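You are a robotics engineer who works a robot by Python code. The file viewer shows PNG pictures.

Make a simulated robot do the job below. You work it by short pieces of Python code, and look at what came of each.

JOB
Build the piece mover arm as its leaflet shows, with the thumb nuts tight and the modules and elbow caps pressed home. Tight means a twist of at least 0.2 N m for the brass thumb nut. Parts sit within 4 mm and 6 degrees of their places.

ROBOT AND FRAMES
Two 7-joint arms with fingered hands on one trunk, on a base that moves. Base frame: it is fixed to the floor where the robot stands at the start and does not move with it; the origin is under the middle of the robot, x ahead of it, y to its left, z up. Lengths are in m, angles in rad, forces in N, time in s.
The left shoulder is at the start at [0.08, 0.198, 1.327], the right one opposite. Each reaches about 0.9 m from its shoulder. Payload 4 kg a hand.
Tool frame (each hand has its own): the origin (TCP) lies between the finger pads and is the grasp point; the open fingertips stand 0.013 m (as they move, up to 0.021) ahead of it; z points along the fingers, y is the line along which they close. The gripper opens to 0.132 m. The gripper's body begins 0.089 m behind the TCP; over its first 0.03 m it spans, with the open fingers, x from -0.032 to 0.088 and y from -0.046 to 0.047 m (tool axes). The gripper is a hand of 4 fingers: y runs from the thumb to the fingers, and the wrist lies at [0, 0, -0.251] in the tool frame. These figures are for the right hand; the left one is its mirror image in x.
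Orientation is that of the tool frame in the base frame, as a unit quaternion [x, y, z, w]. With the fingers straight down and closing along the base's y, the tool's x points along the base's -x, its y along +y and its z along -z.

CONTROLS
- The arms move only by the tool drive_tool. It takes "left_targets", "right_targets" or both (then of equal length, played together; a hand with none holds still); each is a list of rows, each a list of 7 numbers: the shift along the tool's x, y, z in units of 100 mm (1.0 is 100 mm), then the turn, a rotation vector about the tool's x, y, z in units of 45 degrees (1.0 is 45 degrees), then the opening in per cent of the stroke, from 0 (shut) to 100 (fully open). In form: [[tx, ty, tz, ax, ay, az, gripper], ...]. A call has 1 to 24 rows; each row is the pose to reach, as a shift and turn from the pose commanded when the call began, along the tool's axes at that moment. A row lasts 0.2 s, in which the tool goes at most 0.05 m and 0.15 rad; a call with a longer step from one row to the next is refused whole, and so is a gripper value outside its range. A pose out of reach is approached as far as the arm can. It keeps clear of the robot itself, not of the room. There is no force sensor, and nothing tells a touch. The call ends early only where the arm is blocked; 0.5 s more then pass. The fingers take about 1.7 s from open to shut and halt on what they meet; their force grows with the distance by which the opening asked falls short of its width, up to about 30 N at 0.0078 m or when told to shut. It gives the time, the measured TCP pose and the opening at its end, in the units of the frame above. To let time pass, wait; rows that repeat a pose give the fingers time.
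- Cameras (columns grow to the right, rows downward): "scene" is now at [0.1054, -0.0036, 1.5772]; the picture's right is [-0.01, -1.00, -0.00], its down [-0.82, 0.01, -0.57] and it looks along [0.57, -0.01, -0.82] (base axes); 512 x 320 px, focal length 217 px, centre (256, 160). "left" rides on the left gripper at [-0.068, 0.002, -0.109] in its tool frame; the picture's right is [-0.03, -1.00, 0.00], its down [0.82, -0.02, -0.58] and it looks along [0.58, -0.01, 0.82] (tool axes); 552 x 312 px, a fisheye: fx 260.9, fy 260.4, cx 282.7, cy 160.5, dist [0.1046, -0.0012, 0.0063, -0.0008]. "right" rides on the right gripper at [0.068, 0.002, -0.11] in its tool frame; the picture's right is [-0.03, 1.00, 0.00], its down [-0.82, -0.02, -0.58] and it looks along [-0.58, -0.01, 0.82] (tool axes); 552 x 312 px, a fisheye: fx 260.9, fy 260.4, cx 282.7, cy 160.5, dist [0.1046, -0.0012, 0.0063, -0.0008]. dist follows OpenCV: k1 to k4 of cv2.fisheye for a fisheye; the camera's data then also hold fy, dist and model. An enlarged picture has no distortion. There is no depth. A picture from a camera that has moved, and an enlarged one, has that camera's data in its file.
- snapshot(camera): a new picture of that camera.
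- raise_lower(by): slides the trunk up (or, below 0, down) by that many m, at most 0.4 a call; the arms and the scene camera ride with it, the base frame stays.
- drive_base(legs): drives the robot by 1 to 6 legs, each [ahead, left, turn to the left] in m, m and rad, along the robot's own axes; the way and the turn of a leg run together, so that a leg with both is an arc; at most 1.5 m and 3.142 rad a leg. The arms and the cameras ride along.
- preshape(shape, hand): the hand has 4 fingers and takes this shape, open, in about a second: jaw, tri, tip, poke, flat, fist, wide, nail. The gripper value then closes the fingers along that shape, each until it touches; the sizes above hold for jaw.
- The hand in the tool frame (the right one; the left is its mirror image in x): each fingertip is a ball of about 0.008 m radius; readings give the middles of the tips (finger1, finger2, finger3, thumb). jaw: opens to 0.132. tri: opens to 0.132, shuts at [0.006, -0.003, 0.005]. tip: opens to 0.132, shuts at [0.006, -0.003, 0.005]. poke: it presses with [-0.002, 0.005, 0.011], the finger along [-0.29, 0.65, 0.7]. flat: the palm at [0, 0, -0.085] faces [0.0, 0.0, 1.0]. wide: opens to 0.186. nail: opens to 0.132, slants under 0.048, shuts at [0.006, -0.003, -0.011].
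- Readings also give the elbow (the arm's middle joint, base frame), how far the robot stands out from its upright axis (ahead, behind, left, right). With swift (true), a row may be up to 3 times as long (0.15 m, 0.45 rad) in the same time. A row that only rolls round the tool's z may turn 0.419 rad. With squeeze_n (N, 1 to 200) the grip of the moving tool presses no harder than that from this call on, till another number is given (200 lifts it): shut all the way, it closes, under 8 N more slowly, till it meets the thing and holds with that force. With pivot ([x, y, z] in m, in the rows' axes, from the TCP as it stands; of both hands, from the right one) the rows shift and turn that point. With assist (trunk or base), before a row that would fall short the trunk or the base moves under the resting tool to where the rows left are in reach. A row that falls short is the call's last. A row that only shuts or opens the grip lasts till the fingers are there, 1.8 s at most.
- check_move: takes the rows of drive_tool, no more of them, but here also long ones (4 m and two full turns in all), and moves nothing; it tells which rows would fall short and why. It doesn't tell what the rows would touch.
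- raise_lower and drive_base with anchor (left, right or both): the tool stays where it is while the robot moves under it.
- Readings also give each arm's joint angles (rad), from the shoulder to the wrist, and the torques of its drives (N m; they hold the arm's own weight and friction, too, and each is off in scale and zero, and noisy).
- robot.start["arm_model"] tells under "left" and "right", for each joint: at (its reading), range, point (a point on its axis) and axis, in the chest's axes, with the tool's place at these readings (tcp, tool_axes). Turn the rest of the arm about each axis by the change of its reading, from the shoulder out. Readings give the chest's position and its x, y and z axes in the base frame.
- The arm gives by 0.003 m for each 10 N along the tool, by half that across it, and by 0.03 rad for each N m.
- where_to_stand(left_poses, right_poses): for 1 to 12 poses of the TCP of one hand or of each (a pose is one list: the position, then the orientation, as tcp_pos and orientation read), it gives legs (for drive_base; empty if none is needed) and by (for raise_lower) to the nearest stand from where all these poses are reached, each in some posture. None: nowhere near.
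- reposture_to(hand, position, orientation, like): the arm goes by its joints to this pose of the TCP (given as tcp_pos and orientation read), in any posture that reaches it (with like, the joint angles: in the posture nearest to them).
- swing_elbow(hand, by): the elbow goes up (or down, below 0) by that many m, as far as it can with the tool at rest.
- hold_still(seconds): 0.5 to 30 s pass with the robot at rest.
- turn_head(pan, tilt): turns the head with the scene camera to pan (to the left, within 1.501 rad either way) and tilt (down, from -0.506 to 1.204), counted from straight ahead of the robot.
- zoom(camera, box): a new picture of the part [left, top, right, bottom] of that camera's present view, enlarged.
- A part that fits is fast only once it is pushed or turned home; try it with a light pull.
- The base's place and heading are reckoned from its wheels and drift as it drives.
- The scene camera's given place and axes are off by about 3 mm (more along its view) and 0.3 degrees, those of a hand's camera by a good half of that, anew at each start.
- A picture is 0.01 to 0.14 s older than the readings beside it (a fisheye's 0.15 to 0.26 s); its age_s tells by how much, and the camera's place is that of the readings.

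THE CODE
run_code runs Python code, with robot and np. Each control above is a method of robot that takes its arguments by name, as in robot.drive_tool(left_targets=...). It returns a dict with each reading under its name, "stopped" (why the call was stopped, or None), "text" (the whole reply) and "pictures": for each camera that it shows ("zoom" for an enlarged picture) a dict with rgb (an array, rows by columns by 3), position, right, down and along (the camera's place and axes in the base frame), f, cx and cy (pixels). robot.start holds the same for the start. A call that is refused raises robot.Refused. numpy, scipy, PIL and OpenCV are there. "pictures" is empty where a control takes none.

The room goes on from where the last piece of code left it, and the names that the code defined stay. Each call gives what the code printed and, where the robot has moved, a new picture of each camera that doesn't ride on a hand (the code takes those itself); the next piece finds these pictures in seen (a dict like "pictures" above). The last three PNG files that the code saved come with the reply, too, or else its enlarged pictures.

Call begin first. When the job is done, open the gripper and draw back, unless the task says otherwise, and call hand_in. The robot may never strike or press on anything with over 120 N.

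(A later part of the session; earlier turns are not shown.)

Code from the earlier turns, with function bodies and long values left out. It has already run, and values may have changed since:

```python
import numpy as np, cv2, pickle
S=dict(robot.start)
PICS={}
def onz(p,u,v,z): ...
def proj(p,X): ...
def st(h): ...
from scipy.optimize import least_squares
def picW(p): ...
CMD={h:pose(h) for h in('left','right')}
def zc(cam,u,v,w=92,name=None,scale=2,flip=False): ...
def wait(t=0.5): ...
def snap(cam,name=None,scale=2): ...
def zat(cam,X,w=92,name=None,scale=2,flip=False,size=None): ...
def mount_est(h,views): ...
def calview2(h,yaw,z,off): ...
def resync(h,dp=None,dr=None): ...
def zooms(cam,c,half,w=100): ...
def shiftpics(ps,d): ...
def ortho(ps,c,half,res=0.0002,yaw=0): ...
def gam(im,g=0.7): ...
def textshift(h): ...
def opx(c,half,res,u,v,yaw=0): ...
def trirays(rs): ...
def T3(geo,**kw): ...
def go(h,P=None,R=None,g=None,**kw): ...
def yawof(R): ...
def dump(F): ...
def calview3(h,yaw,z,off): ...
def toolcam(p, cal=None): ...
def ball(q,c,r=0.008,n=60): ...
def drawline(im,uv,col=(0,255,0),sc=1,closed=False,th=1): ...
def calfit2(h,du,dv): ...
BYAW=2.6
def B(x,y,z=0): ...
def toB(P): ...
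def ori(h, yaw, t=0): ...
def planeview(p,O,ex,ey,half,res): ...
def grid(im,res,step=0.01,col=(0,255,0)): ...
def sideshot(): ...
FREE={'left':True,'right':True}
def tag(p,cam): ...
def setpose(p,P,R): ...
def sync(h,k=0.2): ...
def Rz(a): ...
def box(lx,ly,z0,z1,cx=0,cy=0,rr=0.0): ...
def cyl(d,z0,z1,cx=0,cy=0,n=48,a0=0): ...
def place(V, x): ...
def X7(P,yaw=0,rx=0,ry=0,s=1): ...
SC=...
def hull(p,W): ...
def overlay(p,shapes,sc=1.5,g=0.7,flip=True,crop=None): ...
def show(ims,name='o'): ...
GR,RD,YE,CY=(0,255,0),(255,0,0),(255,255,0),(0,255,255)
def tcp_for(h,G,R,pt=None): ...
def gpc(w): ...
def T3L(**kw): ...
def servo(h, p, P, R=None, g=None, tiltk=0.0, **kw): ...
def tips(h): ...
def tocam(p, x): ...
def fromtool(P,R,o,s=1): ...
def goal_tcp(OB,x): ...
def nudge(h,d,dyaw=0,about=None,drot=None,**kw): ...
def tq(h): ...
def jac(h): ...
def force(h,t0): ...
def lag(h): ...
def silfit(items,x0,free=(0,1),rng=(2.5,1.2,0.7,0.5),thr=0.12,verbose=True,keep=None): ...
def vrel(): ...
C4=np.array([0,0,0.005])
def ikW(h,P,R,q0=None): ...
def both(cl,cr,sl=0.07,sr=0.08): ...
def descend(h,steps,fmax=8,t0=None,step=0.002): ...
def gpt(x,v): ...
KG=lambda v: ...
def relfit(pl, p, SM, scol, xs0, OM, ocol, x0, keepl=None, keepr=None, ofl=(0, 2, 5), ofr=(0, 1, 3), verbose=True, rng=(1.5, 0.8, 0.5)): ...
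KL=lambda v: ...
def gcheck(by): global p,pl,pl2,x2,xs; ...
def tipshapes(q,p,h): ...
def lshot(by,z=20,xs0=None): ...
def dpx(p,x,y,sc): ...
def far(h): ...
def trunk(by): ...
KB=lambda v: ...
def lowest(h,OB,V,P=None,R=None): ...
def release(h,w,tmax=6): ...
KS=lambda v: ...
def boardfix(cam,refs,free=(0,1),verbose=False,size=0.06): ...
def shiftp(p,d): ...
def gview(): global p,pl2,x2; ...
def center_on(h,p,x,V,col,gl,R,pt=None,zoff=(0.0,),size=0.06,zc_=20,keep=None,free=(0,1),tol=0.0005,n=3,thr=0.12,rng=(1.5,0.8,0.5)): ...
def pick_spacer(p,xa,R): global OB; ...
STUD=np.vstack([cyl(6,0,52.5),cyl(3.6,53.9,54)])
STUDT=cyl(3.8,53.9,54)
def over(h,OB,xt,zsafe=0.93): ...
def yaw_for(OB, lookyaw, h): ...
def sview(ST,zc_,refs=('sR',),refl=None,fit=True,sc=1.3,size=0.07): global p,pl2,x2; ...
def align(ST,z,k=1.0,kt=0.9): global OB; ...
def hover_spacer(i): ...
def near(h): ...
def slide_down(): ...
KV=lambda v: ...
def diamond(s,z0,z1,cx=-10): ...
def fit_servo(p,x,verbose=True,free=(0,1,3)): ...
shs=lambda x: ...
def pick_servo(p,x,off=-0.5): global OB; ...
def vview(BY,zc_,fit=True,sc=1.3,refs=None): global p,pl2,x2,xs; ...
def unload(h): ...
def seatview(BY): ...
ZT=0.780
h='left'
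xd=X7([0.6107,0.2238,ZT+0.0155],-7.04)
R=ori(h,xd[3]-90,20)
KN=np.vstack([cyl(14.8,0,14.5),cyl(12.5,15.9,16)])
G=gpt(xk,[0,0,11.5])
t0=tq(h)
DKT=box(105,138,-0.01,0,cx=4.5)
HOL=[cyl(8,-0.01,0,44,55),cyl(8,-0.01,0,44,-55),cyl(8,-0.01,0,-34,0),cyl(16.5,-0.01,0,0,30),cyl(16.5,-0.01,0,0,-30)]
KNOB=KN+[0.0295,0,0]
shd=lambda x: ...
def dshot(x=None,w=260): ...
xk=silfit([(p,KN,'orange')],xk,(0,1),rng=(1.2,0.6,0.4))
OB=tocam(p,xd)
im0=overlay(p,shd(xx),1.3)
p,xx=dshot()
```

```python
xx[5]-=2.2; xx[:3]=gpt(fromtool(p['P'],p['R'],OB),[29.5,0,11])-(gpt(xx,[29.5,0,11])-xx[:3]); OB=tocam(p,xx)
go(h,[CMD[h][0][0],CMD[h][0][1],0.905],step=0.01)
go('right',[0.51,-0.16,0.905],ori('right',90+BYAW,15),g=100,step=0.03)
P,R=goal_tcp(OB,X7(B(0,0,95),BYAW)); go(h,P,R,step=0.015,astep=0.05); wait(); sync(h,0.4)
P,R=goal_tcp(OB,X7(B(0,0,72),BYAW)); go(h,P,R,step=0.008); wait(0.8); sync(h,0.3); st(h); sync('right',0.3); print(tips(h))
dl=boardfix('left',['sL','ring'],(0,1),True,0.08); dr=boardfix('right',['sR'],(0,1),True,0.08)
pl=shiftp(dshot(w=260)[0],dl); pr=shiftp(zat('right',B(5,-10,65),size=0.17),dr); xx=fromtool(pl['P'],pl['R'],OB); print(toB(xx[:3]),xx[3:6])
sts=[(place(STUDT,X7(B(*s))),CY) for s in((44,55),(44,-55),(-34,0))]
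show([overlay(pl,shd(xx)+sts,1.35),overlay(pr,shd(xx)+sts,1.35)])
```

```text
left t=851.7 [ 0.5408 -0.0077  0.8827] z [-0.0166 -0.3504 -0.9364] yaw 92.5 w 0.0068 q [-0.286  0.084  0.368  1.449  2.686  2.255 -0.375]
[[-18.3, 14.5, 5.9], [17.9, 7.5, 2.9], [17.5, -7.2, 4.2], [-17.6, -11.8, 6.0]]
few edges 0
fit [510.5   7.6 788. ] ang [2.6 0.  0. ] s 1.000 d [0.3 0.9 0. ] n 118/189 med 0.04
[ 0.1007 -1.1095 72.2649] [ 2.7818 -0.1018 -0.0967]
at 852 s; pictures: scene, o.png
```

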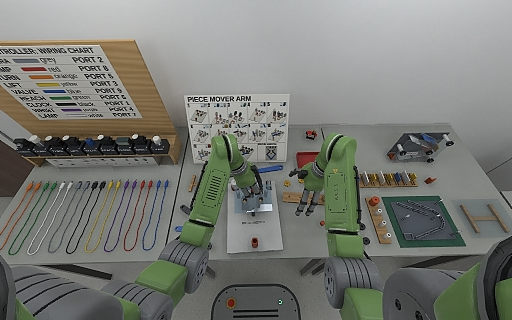

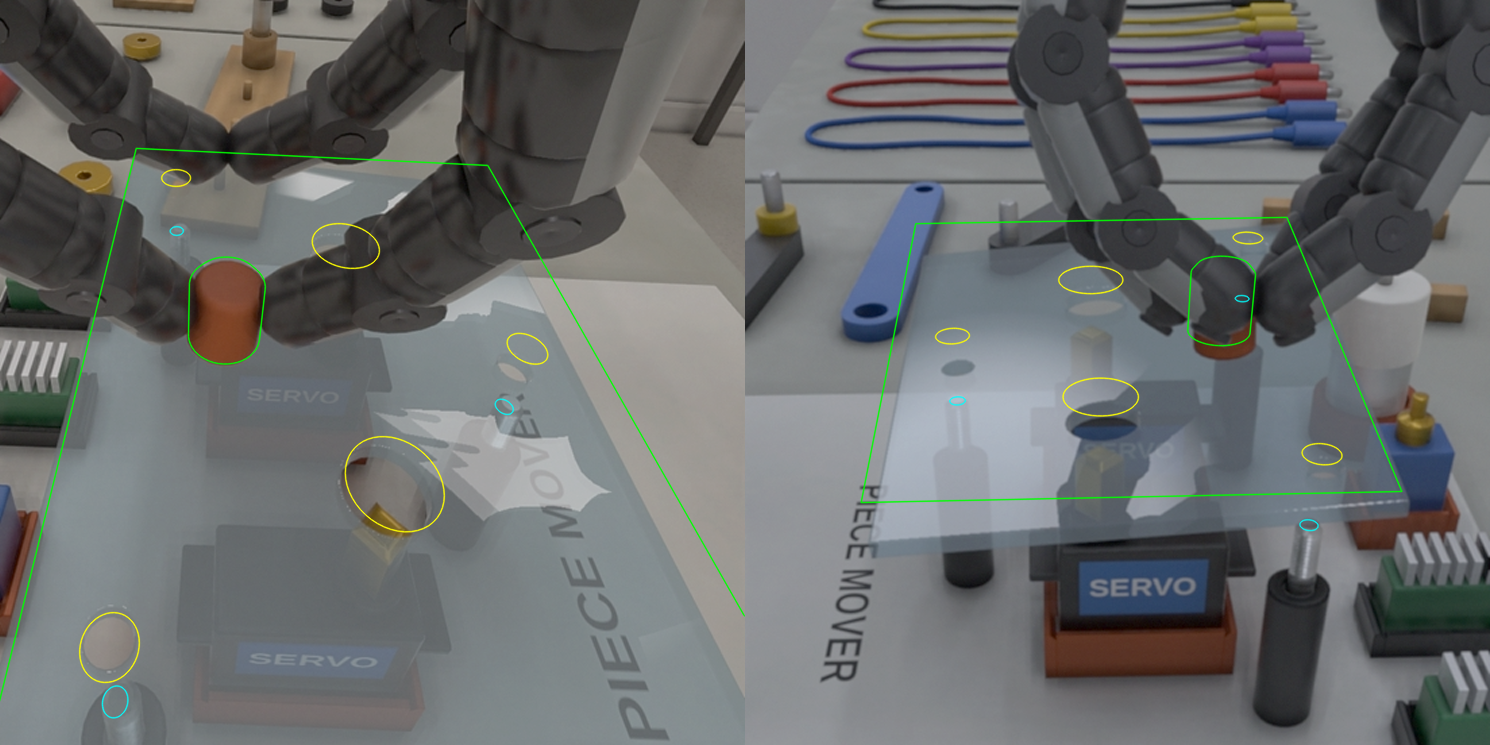

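```python
def ptfit(obs,x0,free=(0,1,2,3,4,5)):
    sc=np.array([1e-3,1e-3,1e-3,1,1,1,0.01]); free=list(free)
    def f(d):
        y=np.array(x0,float); y[free]+=d*sc[free]
        return np.concatenate([(proj(p,gpt(y,v))-[u,w])/p['f']*np.linalg.norm(gpt(y,v)-p['position'])*1000 for v,(p,u,w) in obs])
    s=least_squares(f,np.zeros(len(free)),loss='soft_l1',f_scale=0.5); y=np.array(x0,float); y[free]+=s.x*sc[free]; print('res',np.abs(s.fun).reshape(-1,2).max(1).round(1)); return y
obs=[([44,55,0],dpx(pl,110,639,1.35)),([-34,0,0],dpx(pl,513,366,1.35)),([0,30,0],dpx(pl,388,490,1.35)),([29.5,0,16],dpx(pl,229,284,1.35)),
     ([-34,0,0],dpx(pr,212,364,1.35)),([0,-30,0],dpx(pr,357,419,1.35)),([44,-55,0],dpx(pr,578,462,1.35)),([-48,-69,0],dpx(pr,123,545,1.35)),([57,-69,0],dpx(pr,663,498,1.35)),([-48,69,0],dpx(pr,180,258,1.35))]
xx=ptfit(obs,xx); print(toB(xx[:3]),xx[3:6]); OB=tocam(pl,xx); print([toB(gpt(xx,v)).round(1) for v in([44,55,-4],[44,-55,-4],[-34,0,-4])])
def dview(sc=1.35):
    global pl,pr,xx
    dr=boardfix('right',['sR'],(0,1),False,0.08)
    pl=dshot(w=260)[0]; pr=shiftp(zat('right',B(5,-10,58),size=0.15),dr); xx=fromtool(pl['P'],pl['R'],OB); print(toB(xx[:3]),xx[3:6],tips(h))
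    show([overlay(pl,shd(xx)+sts,sc),overlay(pr,shd(xx)+sts,sc)])
nudge(h,B(0,0,65)-xx[:3],BYAW-xx[3],about=xx[:3],drot=-xx[4:6],step=0.004,astep=0.03); wait(0.5); dview()
```

```text
res [0.1 0.4 0.8 0.6 1.  0.2 0.2 0.6 0.7 1.3]
[ 0.5652 -2.5206 67.2578] [ 2.721  -0.1672 -4.6715]
[array([44.6, 52.6, 66.5]), array([ 44.8, -57.4,  67.2]), array([-33. ,  -2.6,  60.5])]
[-0.8361  0.2827 64.9585] [ 2.3989 -0.1252 -0.0465] [[-18.9, 14.7, 6.4], [18.1, 10.1, 3.7], [18.4, -10.1, 3.7], [-17.8, -13.9, 5.3]]
at 853 s; pictures: scene, o.png
```

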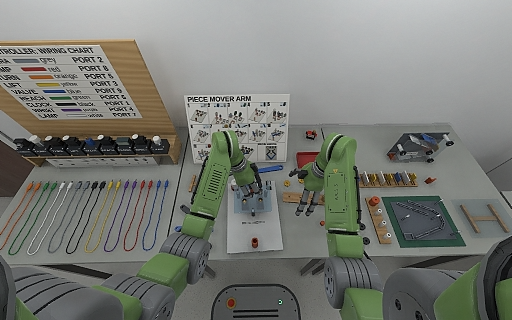

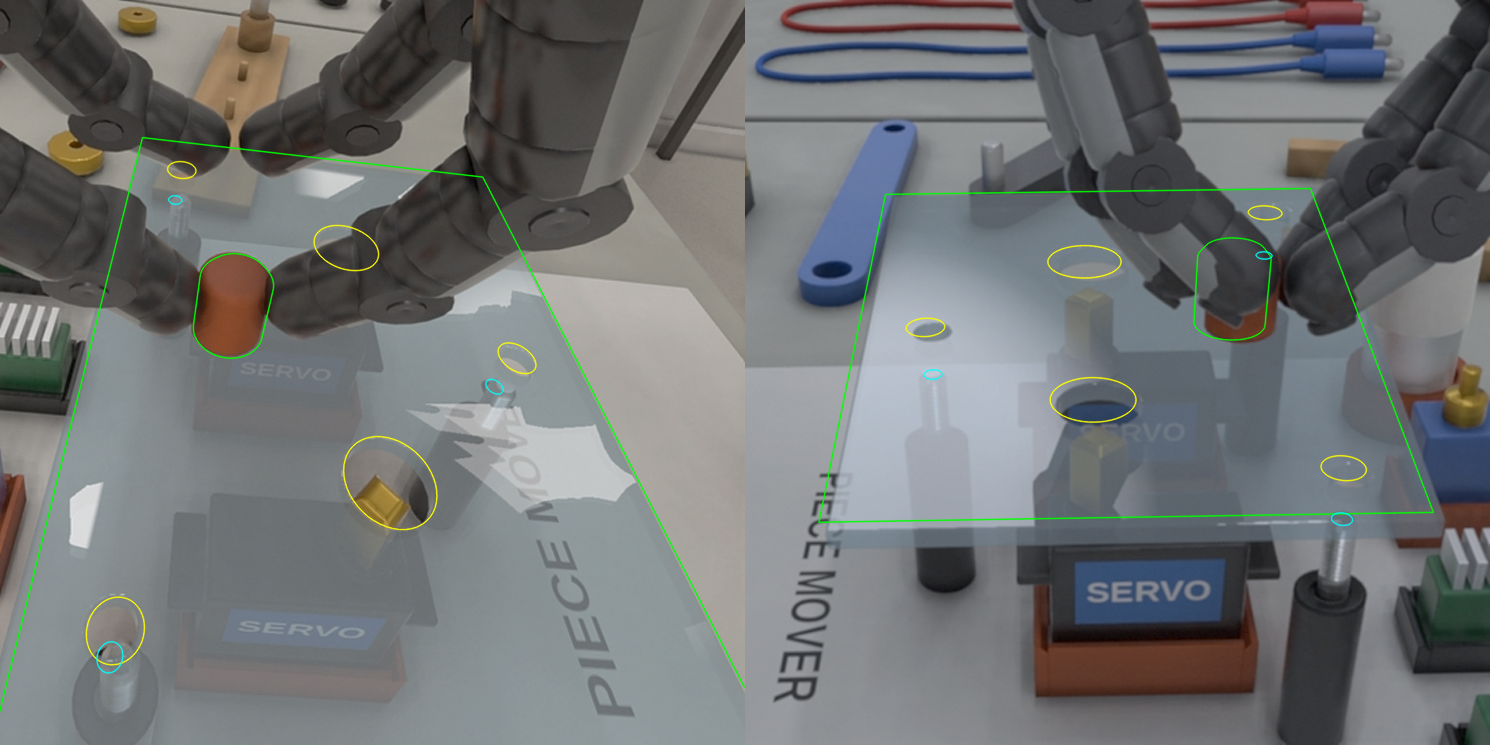

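```python
t0=tq(h); FREE[h]=False
nudge(h,[-0.0005,-0.0004,-0.005],step=0.003)
descend(h,[-0.004,-0.004],fmax=3,t0=t0,step=0.002); dview()
```

```text
z 80.3 lag [-0.5  0.1 -0. ] F [ 0.4 -0.1 -0.1]
z 77.1 lag [0.5 1.4 0.8] F [ 0.2 -0.2 -0.4]
[-1.091   0.5464 52.7714] [ 2.4546 -0.1338 -0.1445] [[-18.2, 14.5, 6.6], [17.9, 10.2, 3.6], [18.0, -11.0, 5.0], [-18.5, -13.0, 5.9]]
at 857 s; pictures: scene, o.png
```

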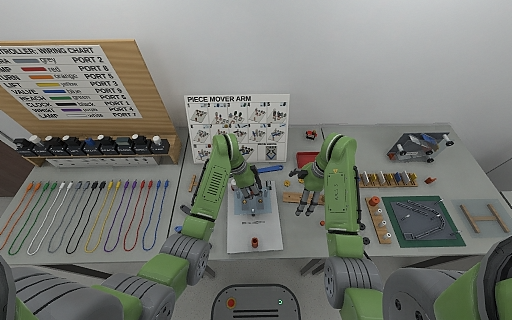

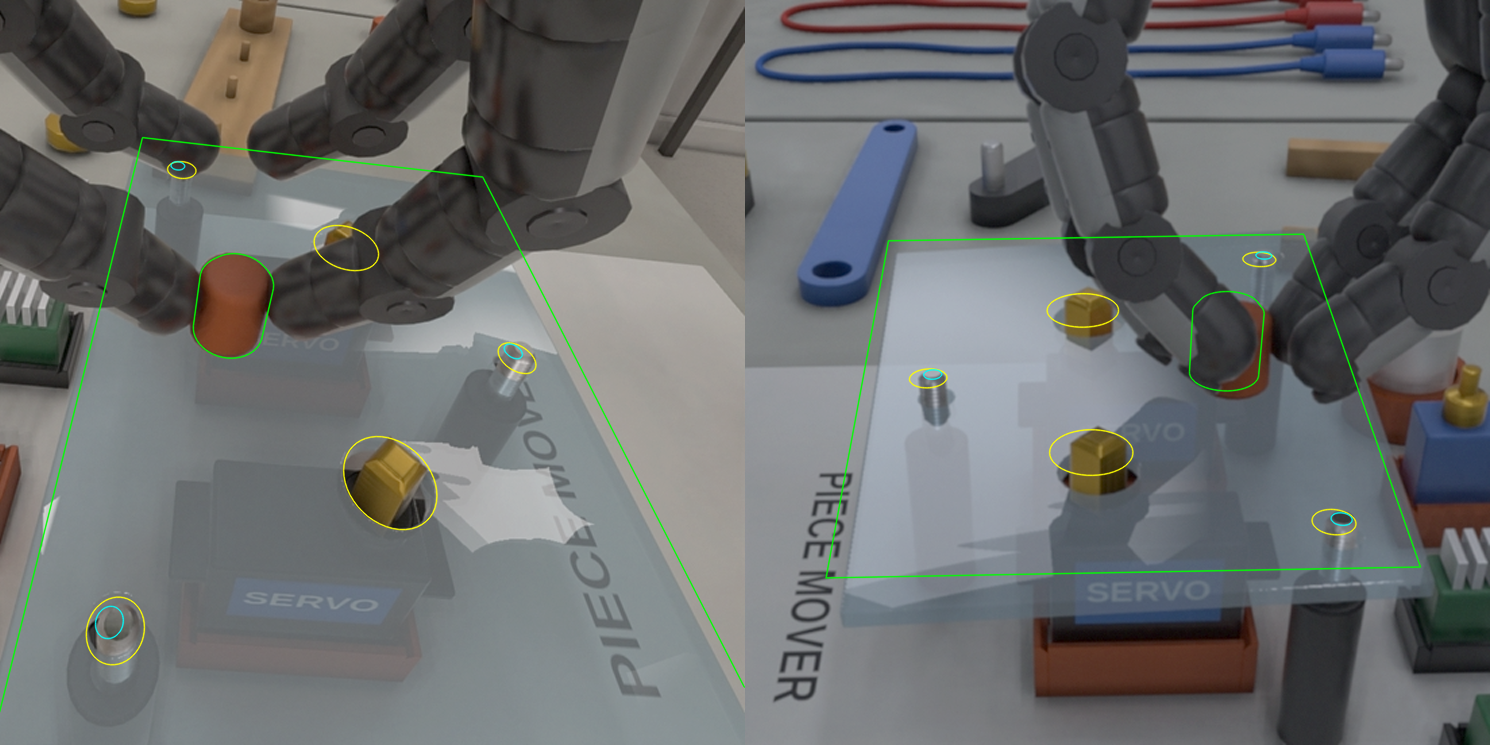

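```python
descend(h,[-0.004,-0.004,-0.003,-0.002,-0.002,-0.002],fmax=3.5,t0=t0,step=0.002)
unload(h); release(h,0.024,3); assert np.abs(np.array(S[h+'_fingertips'])[[0,3],1]).min()>0.018
nudge(h,[0,0,0.05],step=0.01); FREE[h]=True; wait(); sync(h,0.3)
dr=boardfix('right',['sR'],(0,1),True,0.08); pr=shiftp(zat('right',B(5,-10,40),size=0.15),dr); xx=X7(B(0,0,40),BYAW)
show(overlay(pr,[(place(DKT,xx),GR),(place(KNOB,xx),GR)],1.7))
```

```text
z 72.9 lag [1.2 0.5 0.6] F [ 0.8 -1.  -1.3]
z 68.5 lag [0.5 0.2 0.2] F [ 0.1 -0.6 -0.7]
z 65.2 lag [ 0.9  1.7 -0.1] F [ 0.1 -0.8 -2.3]
z 65.2 lag [0.8 0.8 1.9] F [ 0.9 -2.6 -5.6]
released after 0 [[-17.7, 19.2, 5.6], [18.4, 20.7, 4.8], [18.5, -18.9, 4.8], [-18.3, -20.5, 6.3]]
fit [510.4   7.6 788. ] ang [2.6 0.  0. ] s 1.000 d [0.2 0.9 0. ] n 89/189 med 0.02
at 867 s; pictures: scene, o.png
```

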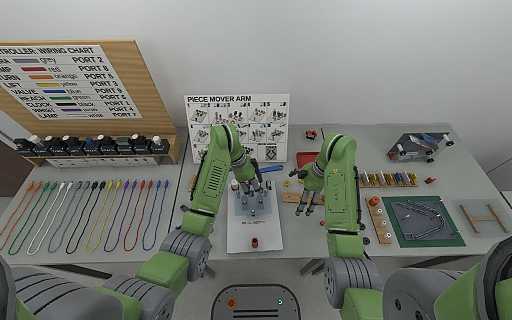

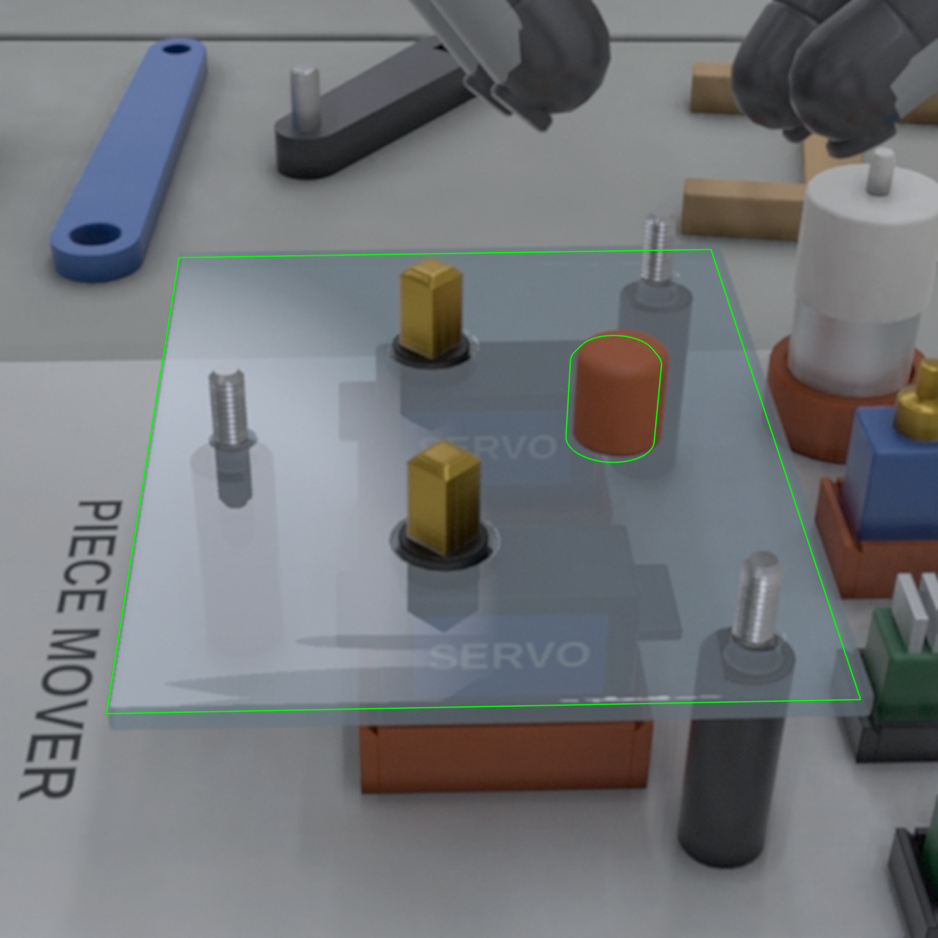

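```python
go('left',[0.55,0.16,0.915],ori('left',-90+BYAW,18),g=100,step=0.02)
h='right'; go(h,[0.56,-0.16,0.915],ori(h,0),g=gpc(0.03),step=0.03); sync(h,0.4)
NUT=cyl(26,0,10,n=12); NUTT=cyl(26,9.99,10,n=12); NUTH=cyl(6.2,9.99,10)
xn=[X7([0.6131,-0.1402,ZT]),X7([0.6268,-0.2046,ZT]),X7([0.6148,-0.3001,ZT])]
def fit_nut(p,x,yawsearch=True,free=(0,1,3),keep=None):
    x=silfit([(p,cyl(25.5,0,10),'gold')],x,(0,1),verbose=False,keep=keep)
    if yawsearch:
        sI=cv2.GaussianBlur(SC['gold'](np.asarray(p['rgb']).astype(np.float32)).astype(np.float32),(0,0),1.0); best=[]
        for a in range(0,30,2):
            y=x.copy(); y[3]=a; uv,idx=hull(p,place(NUT,y)); m=np.zeros(sI.shape,np.uint8); cv2.fillPoly(m,[np.round((uv[idx]-0.5)*16).astype(np.int32)],255,cv2.LINE_AA,4)
            best.append((np.sum(m/255.*(sI-0.4)),a))
        x[3]=max(best)[1]
    return silfit([(p,NUT,'gold')],x,free,rng=(0.8,0.5),keep=keep)
shn=lambda x:[(place(NUT,x),GR),(place(NUTT,x),GR),(place(NUTH,x),RD)]
R=ori(h,0); xa=xn[0]
go(h,tcp_for(h,xa[:3]+[0,0,0.045],R,C4),R,step=0.02); wait(0.6); sync(h,0.3); st(h)
p=zat(h,xa[:3]+[0,0,0.005],size=0.06); xa=fit_nut(p,xa); fit_nut(p,xa,False,(0,1,2,3))
show(overlay(p,shn(xa),1.3))
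```

```text
right t=874.7 [ 0.6135 -0.1391  0.8299] z [-0.0002 -0.002  -1.    ] yaw -0.0 w 0.03 q [-0.117  0.264  0.326  1.124  2.412  2.121  0.96 ]
fit [ 614.  -139.9  780. ] ang [4.8 0.  0. ] s 1.000 d [ 0.4 -0.1  0. ] n 68/109 med 0.18
fit [ 615.4 -139.9  776.9] ang [8.1 0.  0. ] s 1.000 d [ 1.8 -0.1 -3.1] n 77/108 med 0.11
at 875 s; pictures: scene, o.png
```

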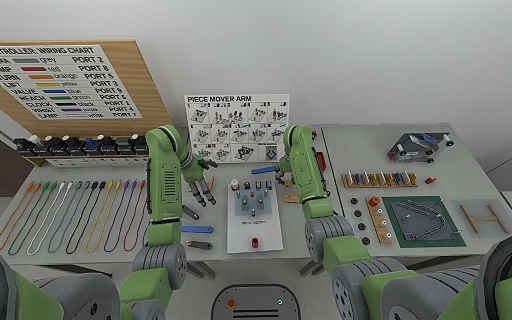

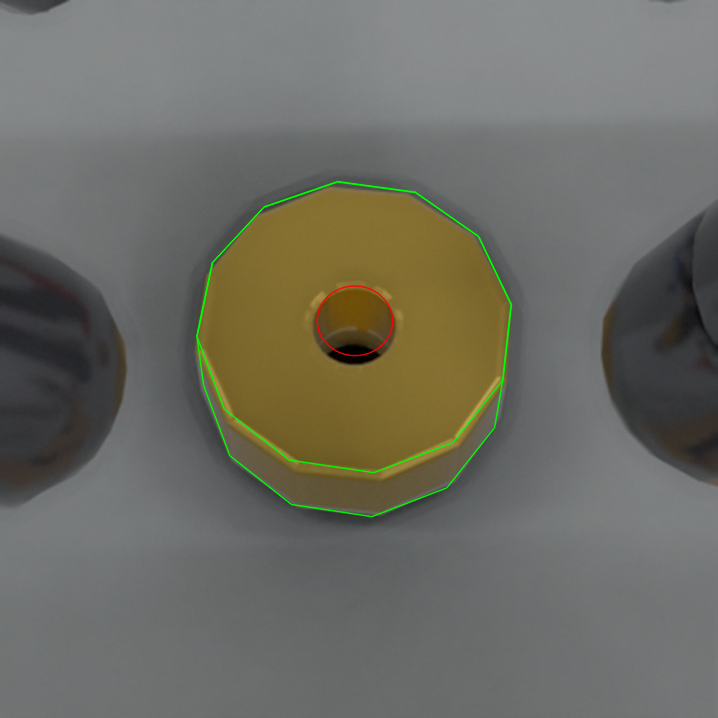

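```python
import inspect
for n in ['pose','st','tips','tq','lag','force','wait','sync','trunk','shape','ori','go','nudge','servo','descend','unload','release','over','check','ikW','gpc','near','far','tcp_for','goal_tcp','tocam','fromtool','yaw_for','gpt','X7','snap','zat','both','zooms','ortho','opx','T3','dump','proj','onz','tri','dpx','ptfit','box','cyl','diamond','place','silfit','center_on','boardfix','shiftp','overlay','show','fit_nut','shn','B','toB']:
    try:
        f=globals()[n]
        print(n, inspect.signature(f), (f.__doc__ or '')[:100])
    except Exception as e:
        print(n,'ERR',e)
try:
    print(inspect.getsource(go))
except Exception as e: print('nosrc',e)
print(C4, FREE)
st('right'); st('left')
```

```text
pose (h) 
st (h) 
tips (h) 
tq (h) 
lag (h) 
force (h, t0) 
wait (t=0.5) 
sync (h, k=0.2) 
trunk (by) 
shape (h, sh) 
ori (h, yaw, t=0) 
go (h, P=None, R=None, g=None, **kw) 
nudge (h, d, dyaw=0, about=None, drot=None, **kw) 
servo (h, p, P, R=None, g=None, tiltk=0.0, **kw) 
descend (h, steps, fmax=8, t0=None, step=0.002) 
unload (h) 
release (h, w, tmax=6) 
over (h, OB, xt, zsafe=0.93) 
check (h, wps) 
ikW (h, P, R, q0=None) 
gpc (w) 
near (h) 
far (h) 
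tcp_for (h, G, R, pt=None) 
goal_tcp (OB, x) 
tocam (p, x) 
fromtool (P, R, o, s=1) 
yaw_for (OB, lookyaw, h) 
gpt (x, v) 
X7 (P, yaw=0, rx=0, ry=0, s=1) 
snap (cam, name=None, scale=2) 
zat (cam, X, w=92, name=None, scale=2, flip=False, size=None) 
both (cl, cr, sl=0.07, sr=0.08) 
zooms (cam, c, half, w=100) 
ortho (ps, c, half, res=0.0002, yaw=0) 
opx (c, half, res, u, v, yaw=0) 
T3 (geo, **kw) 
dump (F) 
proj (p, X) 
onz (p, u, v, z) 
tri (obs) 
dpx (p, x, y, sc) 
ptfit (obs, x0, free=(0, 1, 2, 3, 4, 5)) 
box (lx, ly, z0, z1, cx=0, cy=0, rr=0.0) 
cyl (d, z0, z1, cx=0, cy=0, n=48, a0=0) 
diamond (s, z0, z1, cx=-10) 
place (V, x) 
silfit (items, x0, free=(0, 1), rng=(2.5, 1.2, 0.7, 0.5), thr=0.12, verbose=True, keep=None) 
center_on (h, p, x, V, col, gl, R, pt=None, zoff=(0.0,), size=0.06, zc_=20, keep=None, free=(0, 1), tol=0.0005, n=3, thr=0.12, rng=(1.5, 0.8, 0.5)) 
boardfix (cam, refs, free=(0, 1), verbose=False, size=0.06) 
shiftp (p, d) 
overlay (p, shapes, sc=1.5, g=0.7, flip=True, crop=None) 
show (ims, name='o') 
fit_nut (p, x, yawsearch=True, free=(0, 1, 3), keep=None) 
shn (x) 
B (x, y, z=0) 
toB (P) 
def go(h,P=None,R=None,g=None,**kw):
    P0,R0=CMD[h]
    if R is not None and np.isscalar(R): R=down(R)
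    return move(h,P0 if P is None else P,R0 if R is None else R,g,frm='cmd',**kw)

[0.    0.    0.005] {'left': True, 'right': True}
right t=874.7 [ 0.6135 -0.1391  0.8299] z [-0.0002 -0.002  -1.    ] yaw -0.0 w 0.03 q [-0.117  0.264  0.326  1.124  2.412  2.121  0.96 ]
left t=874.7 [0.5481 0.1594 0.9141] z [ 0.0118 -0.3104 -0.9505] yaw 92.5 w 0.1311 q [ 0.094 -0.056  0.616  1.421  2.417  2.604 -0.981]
at 875 s; pictures: none, as the robot has not moved
```

```python
print(NUT.shape, (NUT*1000).round(1)[:3], (STUD*1000).round(1).max(0), (STUD*1000).round(1).min(0), (STUDT*1000).round(1).max(0))
print(xa, xn)
p=zat('right',gpt(xa,[0,0,5]),size=0.06)
xa=fit_nut(p,xa)
show([overlay(p,[],sc=1.2),overlay(p,shn(xa),sc=1.2)],'o')
snap('scene','sc',2); snap('right','r',2)
```

```text
(24, 3) [[13.   0.   0. ]
 [11.3  6.5  0. ]
 [ 6.5 11.3  0. ]] [ 3.  3. 54.] [-3. -3.  0.] [ 1.9  1.9 54. ]
[ 0.614  -0.1399  0.78    4.8442  0.      0.      1.    ] [array([ 0.6131, -0.1402,  0.78  ,  0.    ,  0.    ,  0.    ,  1.    ]), array([ 0.6268, -0.2046,  0.78  ,  0.    ,  0.    ,  0.    ,  1.    ]), array([ 0.6148, -0.3001,  0.78  ,  0.    ,  0.    ,  0.    ,  1.    ])]
fit [ 614.1 -139.9  780. ] ang [9.7 0.  0. ] s 1.000 d [ 0.5 -0.1  0. ] n 67/108 med 0.19
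at 875 s; pictures: o.png, sc.png, r.png
```

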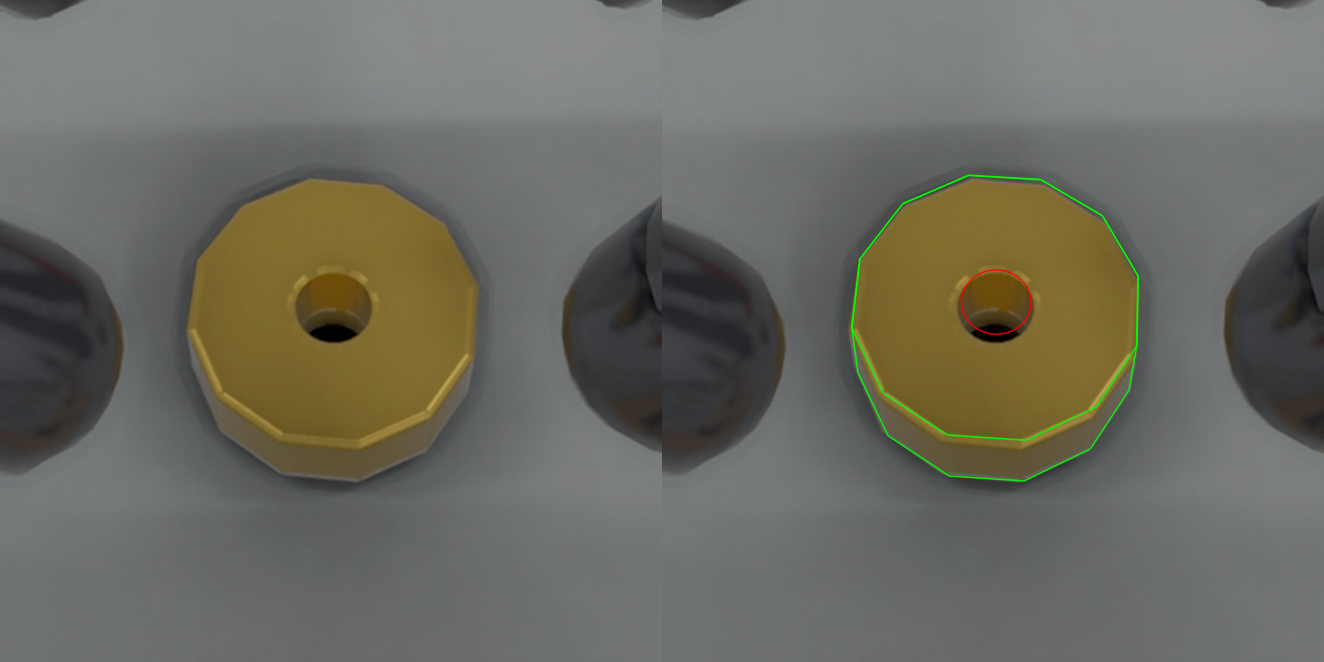

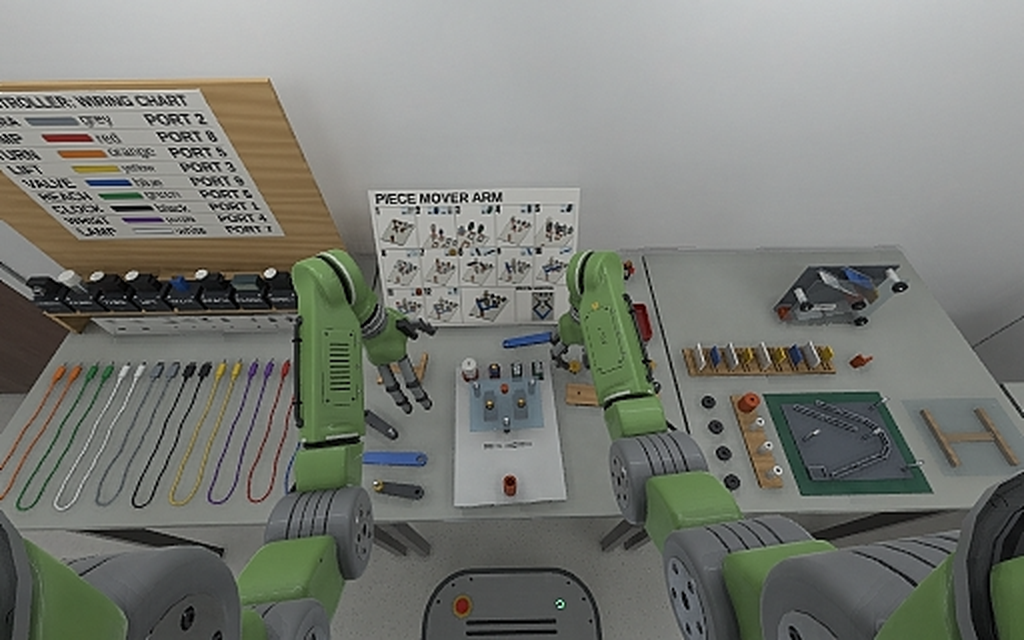

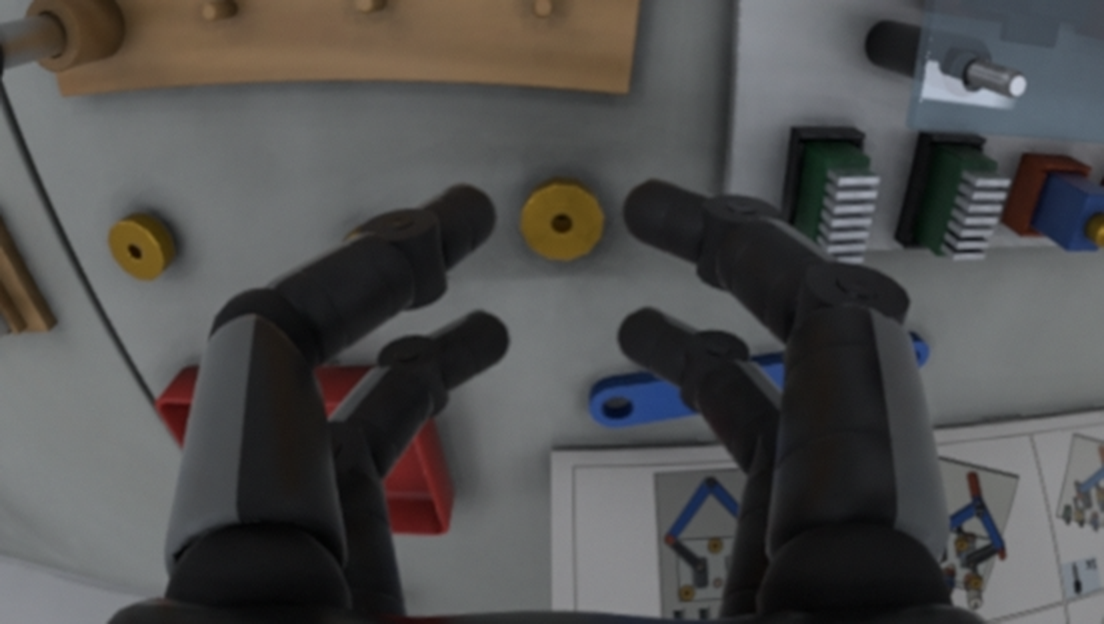

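```python
NUT=cyl(25.8,0,9,n=12); NUTT=cyl(25.0,9,9.01,n=12); NUTH=cyl(6.8,9,9.01,n=24)
xa=fit_nut(p,xa)
R=ori('right',xa[3]-15)
servo(h,p,tcp_for(h,gpt(xa,[0,0,9.8])+[0,0,0.014],R,C4),R,g=gpc(0.018),step=0.008); wait(1.0)
p=zat(h,gpt(xa,[0,0,5]),size=0.06); xa=fit_nut(p,xa); st(h); print(tips(h))
show([overlay(p,[],sc=1.2),overlay(p,shn(xa),sc=1.2)],'o')
```

```text
fit [ 614.2 -139.9  780. ] ang [7.3 0.  0. ] s 1.000 d [ 0.6 -0.1  0. ] n 86/108 med 0.07
fit [ 613.4 -140.9  780. ] ang [9.7 0.  0. ] s 1.000 d [ 1.  -0.2  0. ] n 77/108 med 0.11
right t=876.8 [ 0.6141 -0.1407  0.8084] z [ 0.0036 -0.0026 -1.    ] yaw -7.4 w 0.0183 q [-0.117  0.29   0.265  1.101  2.463  2.026  1.14 ]
[[17.5, 17.2, 5.6], [-18.4, 17.1, 5.1], [-18.2, -17.1, 4.7], [18.0, -17.0, 5.1]]
at 877 s; pictures: scene, o.png
```

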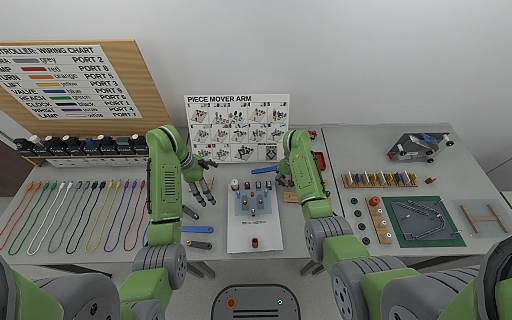

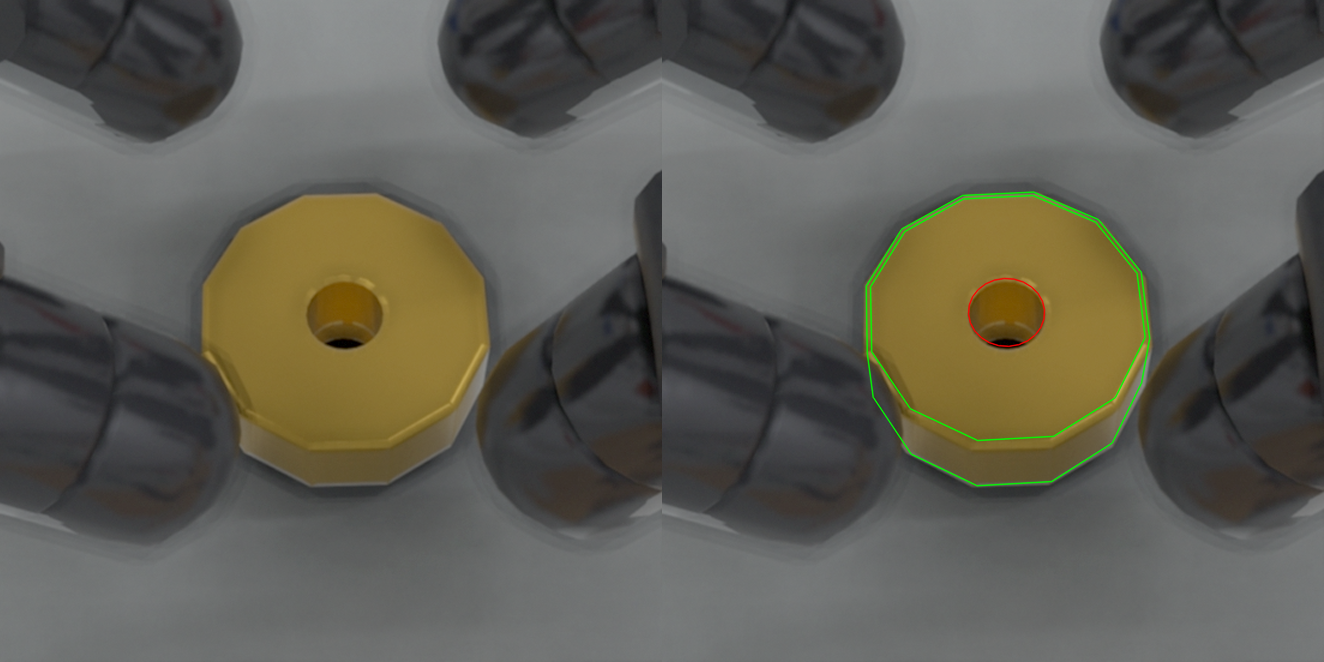

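```python
NUT=cyl(25.9,0,8,n=12); NUTT=cyl(25.0,8,8.01,n=12); NUTH=cyl(6.8,8,8.01,n=24)
xa=fit_nut(p,xa,yawsearch=False)
t0=tq(h)
servo(h,p,tcp_for(h,gpt(xa,[0,0,9.8])+[0,0,0.002],R,C4),R,step=0.005); wait(0.6)
print(force(h,t0).round(1),lag(h).round(1))
descend(h,[-0.001]*5,fmax=2.5,t0=t0)
p=zat(h,gpt(xa,[0,0,5]),size=0.06); xa=fit_nut(p,xa,yawsearch=False); st(h); print(tips(h))
show([overlay(p,[],sc=1.2),overlay(p,shn(xa),sc=1.2)],'o')
```

```text
fit [ 613.6 -141.1  780. ] ang [8.8 0.  0. ] s 1.000 d [ 1.2 -0.3  0. ] n 82/108 med 0.12
[ 0. -0. -0.] [ 1.4  1.1 -2. ]
z 7.3 lag [-0.   1.1 -0.6] F [ 0.   0.  -0.2]
z 5.7 lag [ 0.3  0.7 -1.2] F [ 0.2  0.4 -1.6]
z 7.1 lag [-1.1  0.6  1.2] F [-0.2  0.4 -2.1]
z 7.6 lag [-0.9  1.   2.7] F [ 0.6  0.6 -4.6]
fit [ 613.9 -140.9  780. ] ang [8.1 0.  0. ] s 1.000 d [-0.   0.1  0. ] n 76/104 med 0.07
right t=882.0 [ 0.6123 -0.1395  0.7956] z [ 0.0033 -0.0046 -1.    ] yaw -7.9 w 0.0185 q [-0.119  0.304  0.232  1.079  2.494  1.965  1.183]
[[17.8, 15.3, 4.4], [-18.4, 17.1, 5.1], [-18.3, -17.1, 5.5], [18.0, -17.0, 5.1]]
at 882 s; pictures: scene, o.png
```

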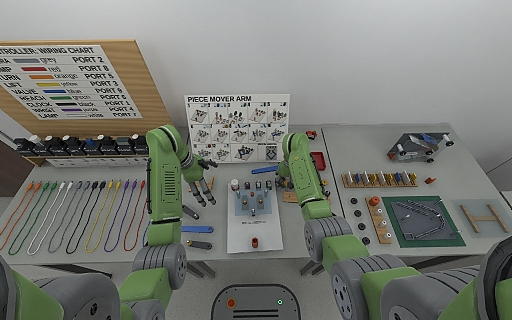

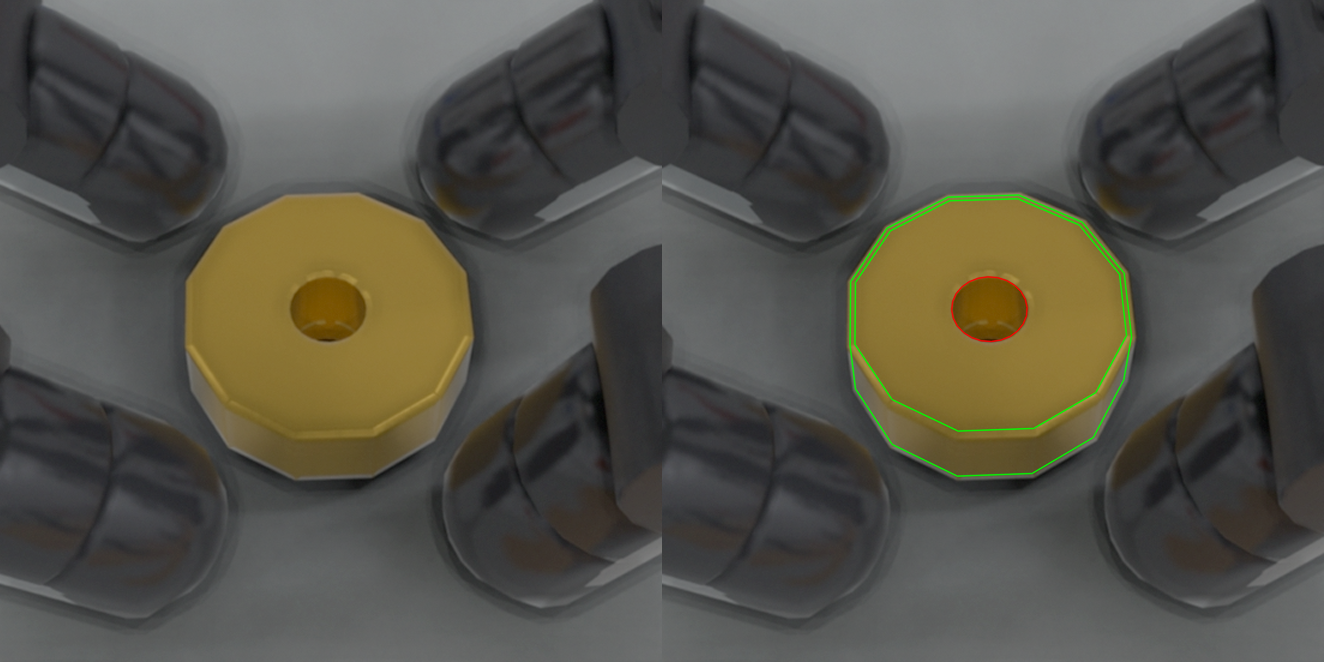

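```python
nudge(h,[0.0005,-0.0005,0.0016],step=0.002); wait()
go(h,g=0,squeeze_n=8); wait(1.5)
print(force(h,t0).round(1),lag(h).round(1))
p=zat(h,gpt(xa,[0,0,5]),size=0.06); xa=fit_nut(p,xa,yawsearch=False); st(h); print(tips(h))
show([overlay(p,[],sc=1.2),overlay(p,shn(xa),sc=1.2)],'o')
```

```text
[-0.4 -0.4  0. ] [-0.4  0.3 -0.1]
fit [ 615.2 -140.8  780. ] ang [10.6  0.   0. ] s 1.000 d [1.4 0.1 0. ] n 25/103 med 0.18
right t=885.8 [ 0.6133 -0.1407  0.7944] z [ 0.  0. -1.] yaw -7.9 w 0.0 q [-0.115  0.307  0.23   1.075  2.496  1.965  1.18 ]
[[17.9, 4.6, 4.7], [-17.5, 4.2, 3.7], [-17.8, -2.7, 5.0], [18.9, -3.2, 4.8]]
at 886 s; pictures: scene, o.png
```

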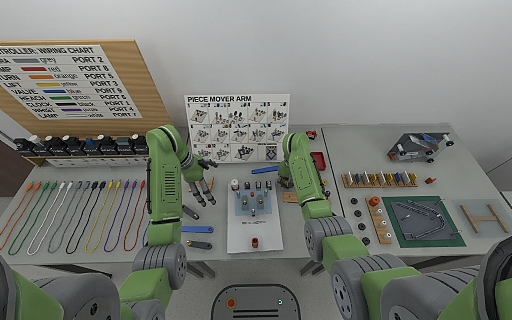

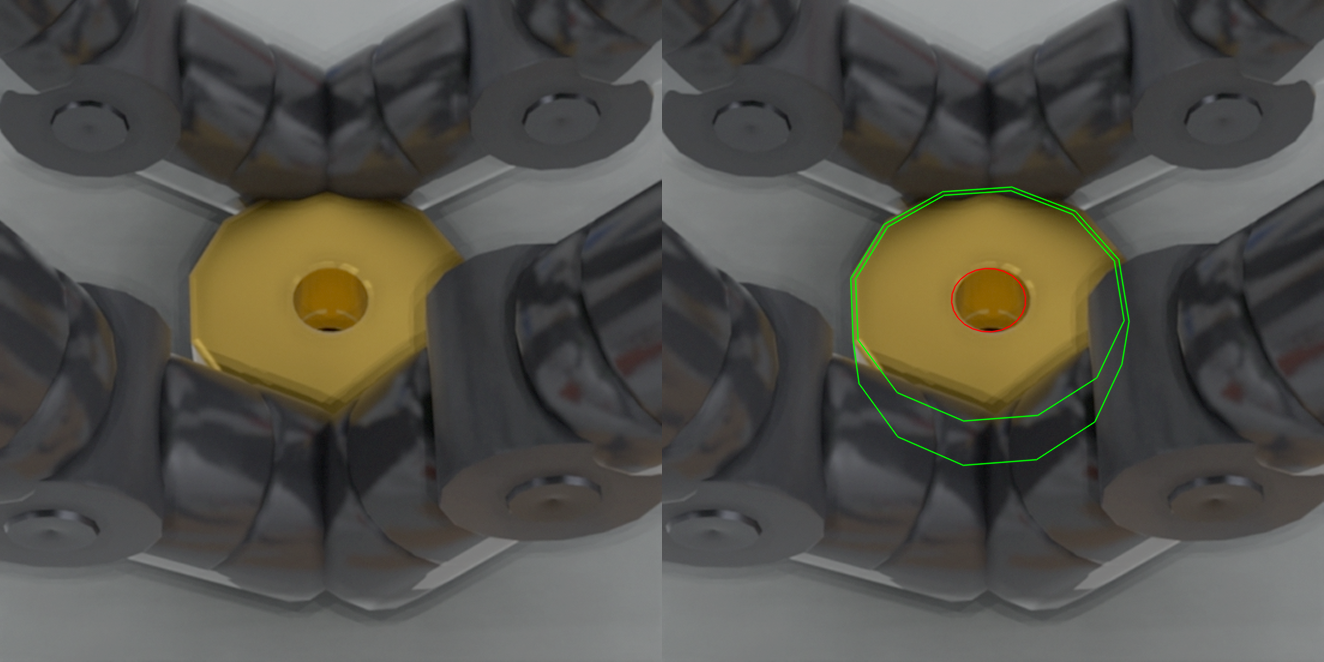

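```python
p0=p
nudge(h,[0,0,0.010],step=0.003); wait(1.0)
p=zat(h,gpt(xa,[0,0,5])+[0,0,0.01],size=0.06); st(h); print(tips(h))
show([overlay(p0,[],sc=1.2),overlay(p,[],sc=1.2)],'o')
```

```text
right t=888.1 [ 0.6139 -0.1414  0.804 ] z [ 0.  0. -1.] yaw -7.9 w 0.0 q [-0.115  0.291  0.255  1.096  2.473  2.009  1.155]
[[18.3, 2.8, 5.2], [-17.5, 4.2, 3.7], [-17.9, -2.8, 4.7], [18.6, -2.9, 5.0]]
at 888 s; pictures: scene, o.png
```

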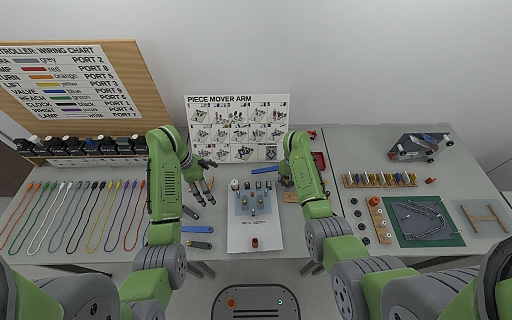

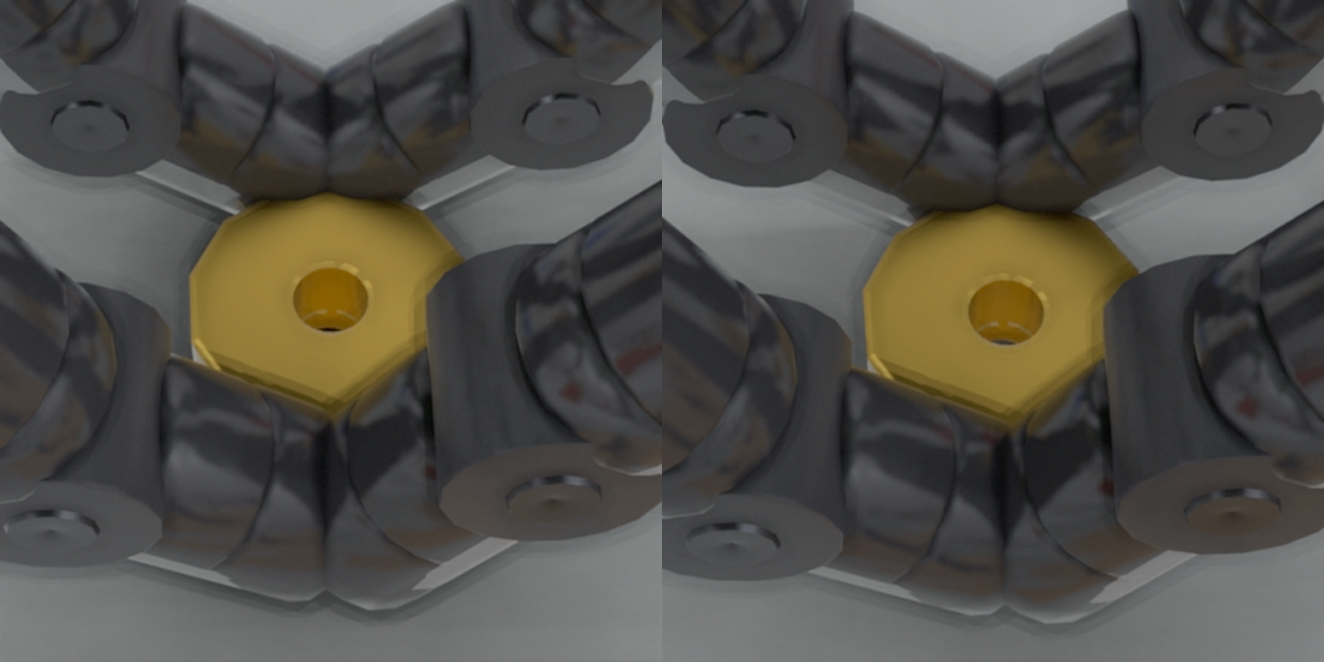

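```python
p0=p
wait(10.0)
p=zat(h,gpt(xa,[0,0,5])+[0,0,0.01],size=0.06); st(h); print(tips(h))
show([overlay(p0,[],sc=1.2),overlay(p,[],sc=1.2)],'o')
a=np.asarray(p0['rgb']).astype(int); b=np.asarray(p['rgb']).astype(int)
print(np.abs(a-b).mean(), p0['cx'],p['cx'],p0['cy'],p['cy'])
```

```text
right t=898.1 [ 0.6139 -0.1415  0.8039] z [ 0.  0. -1.] yaw -7.9 w 0.0 q [-0.115  0.291  0.255  1.096  2.473  2.009  1.157]
[[18.3, 2.8, 5.2], [-18.2, 4.1, 5.1], [-17.9, -2.8, 4.7], [18.6, -2.9, 5.0]]
3.9456620195337115 276.6 276.6 377.2 377.2
at 898 s; pictures: scene, o.png
```

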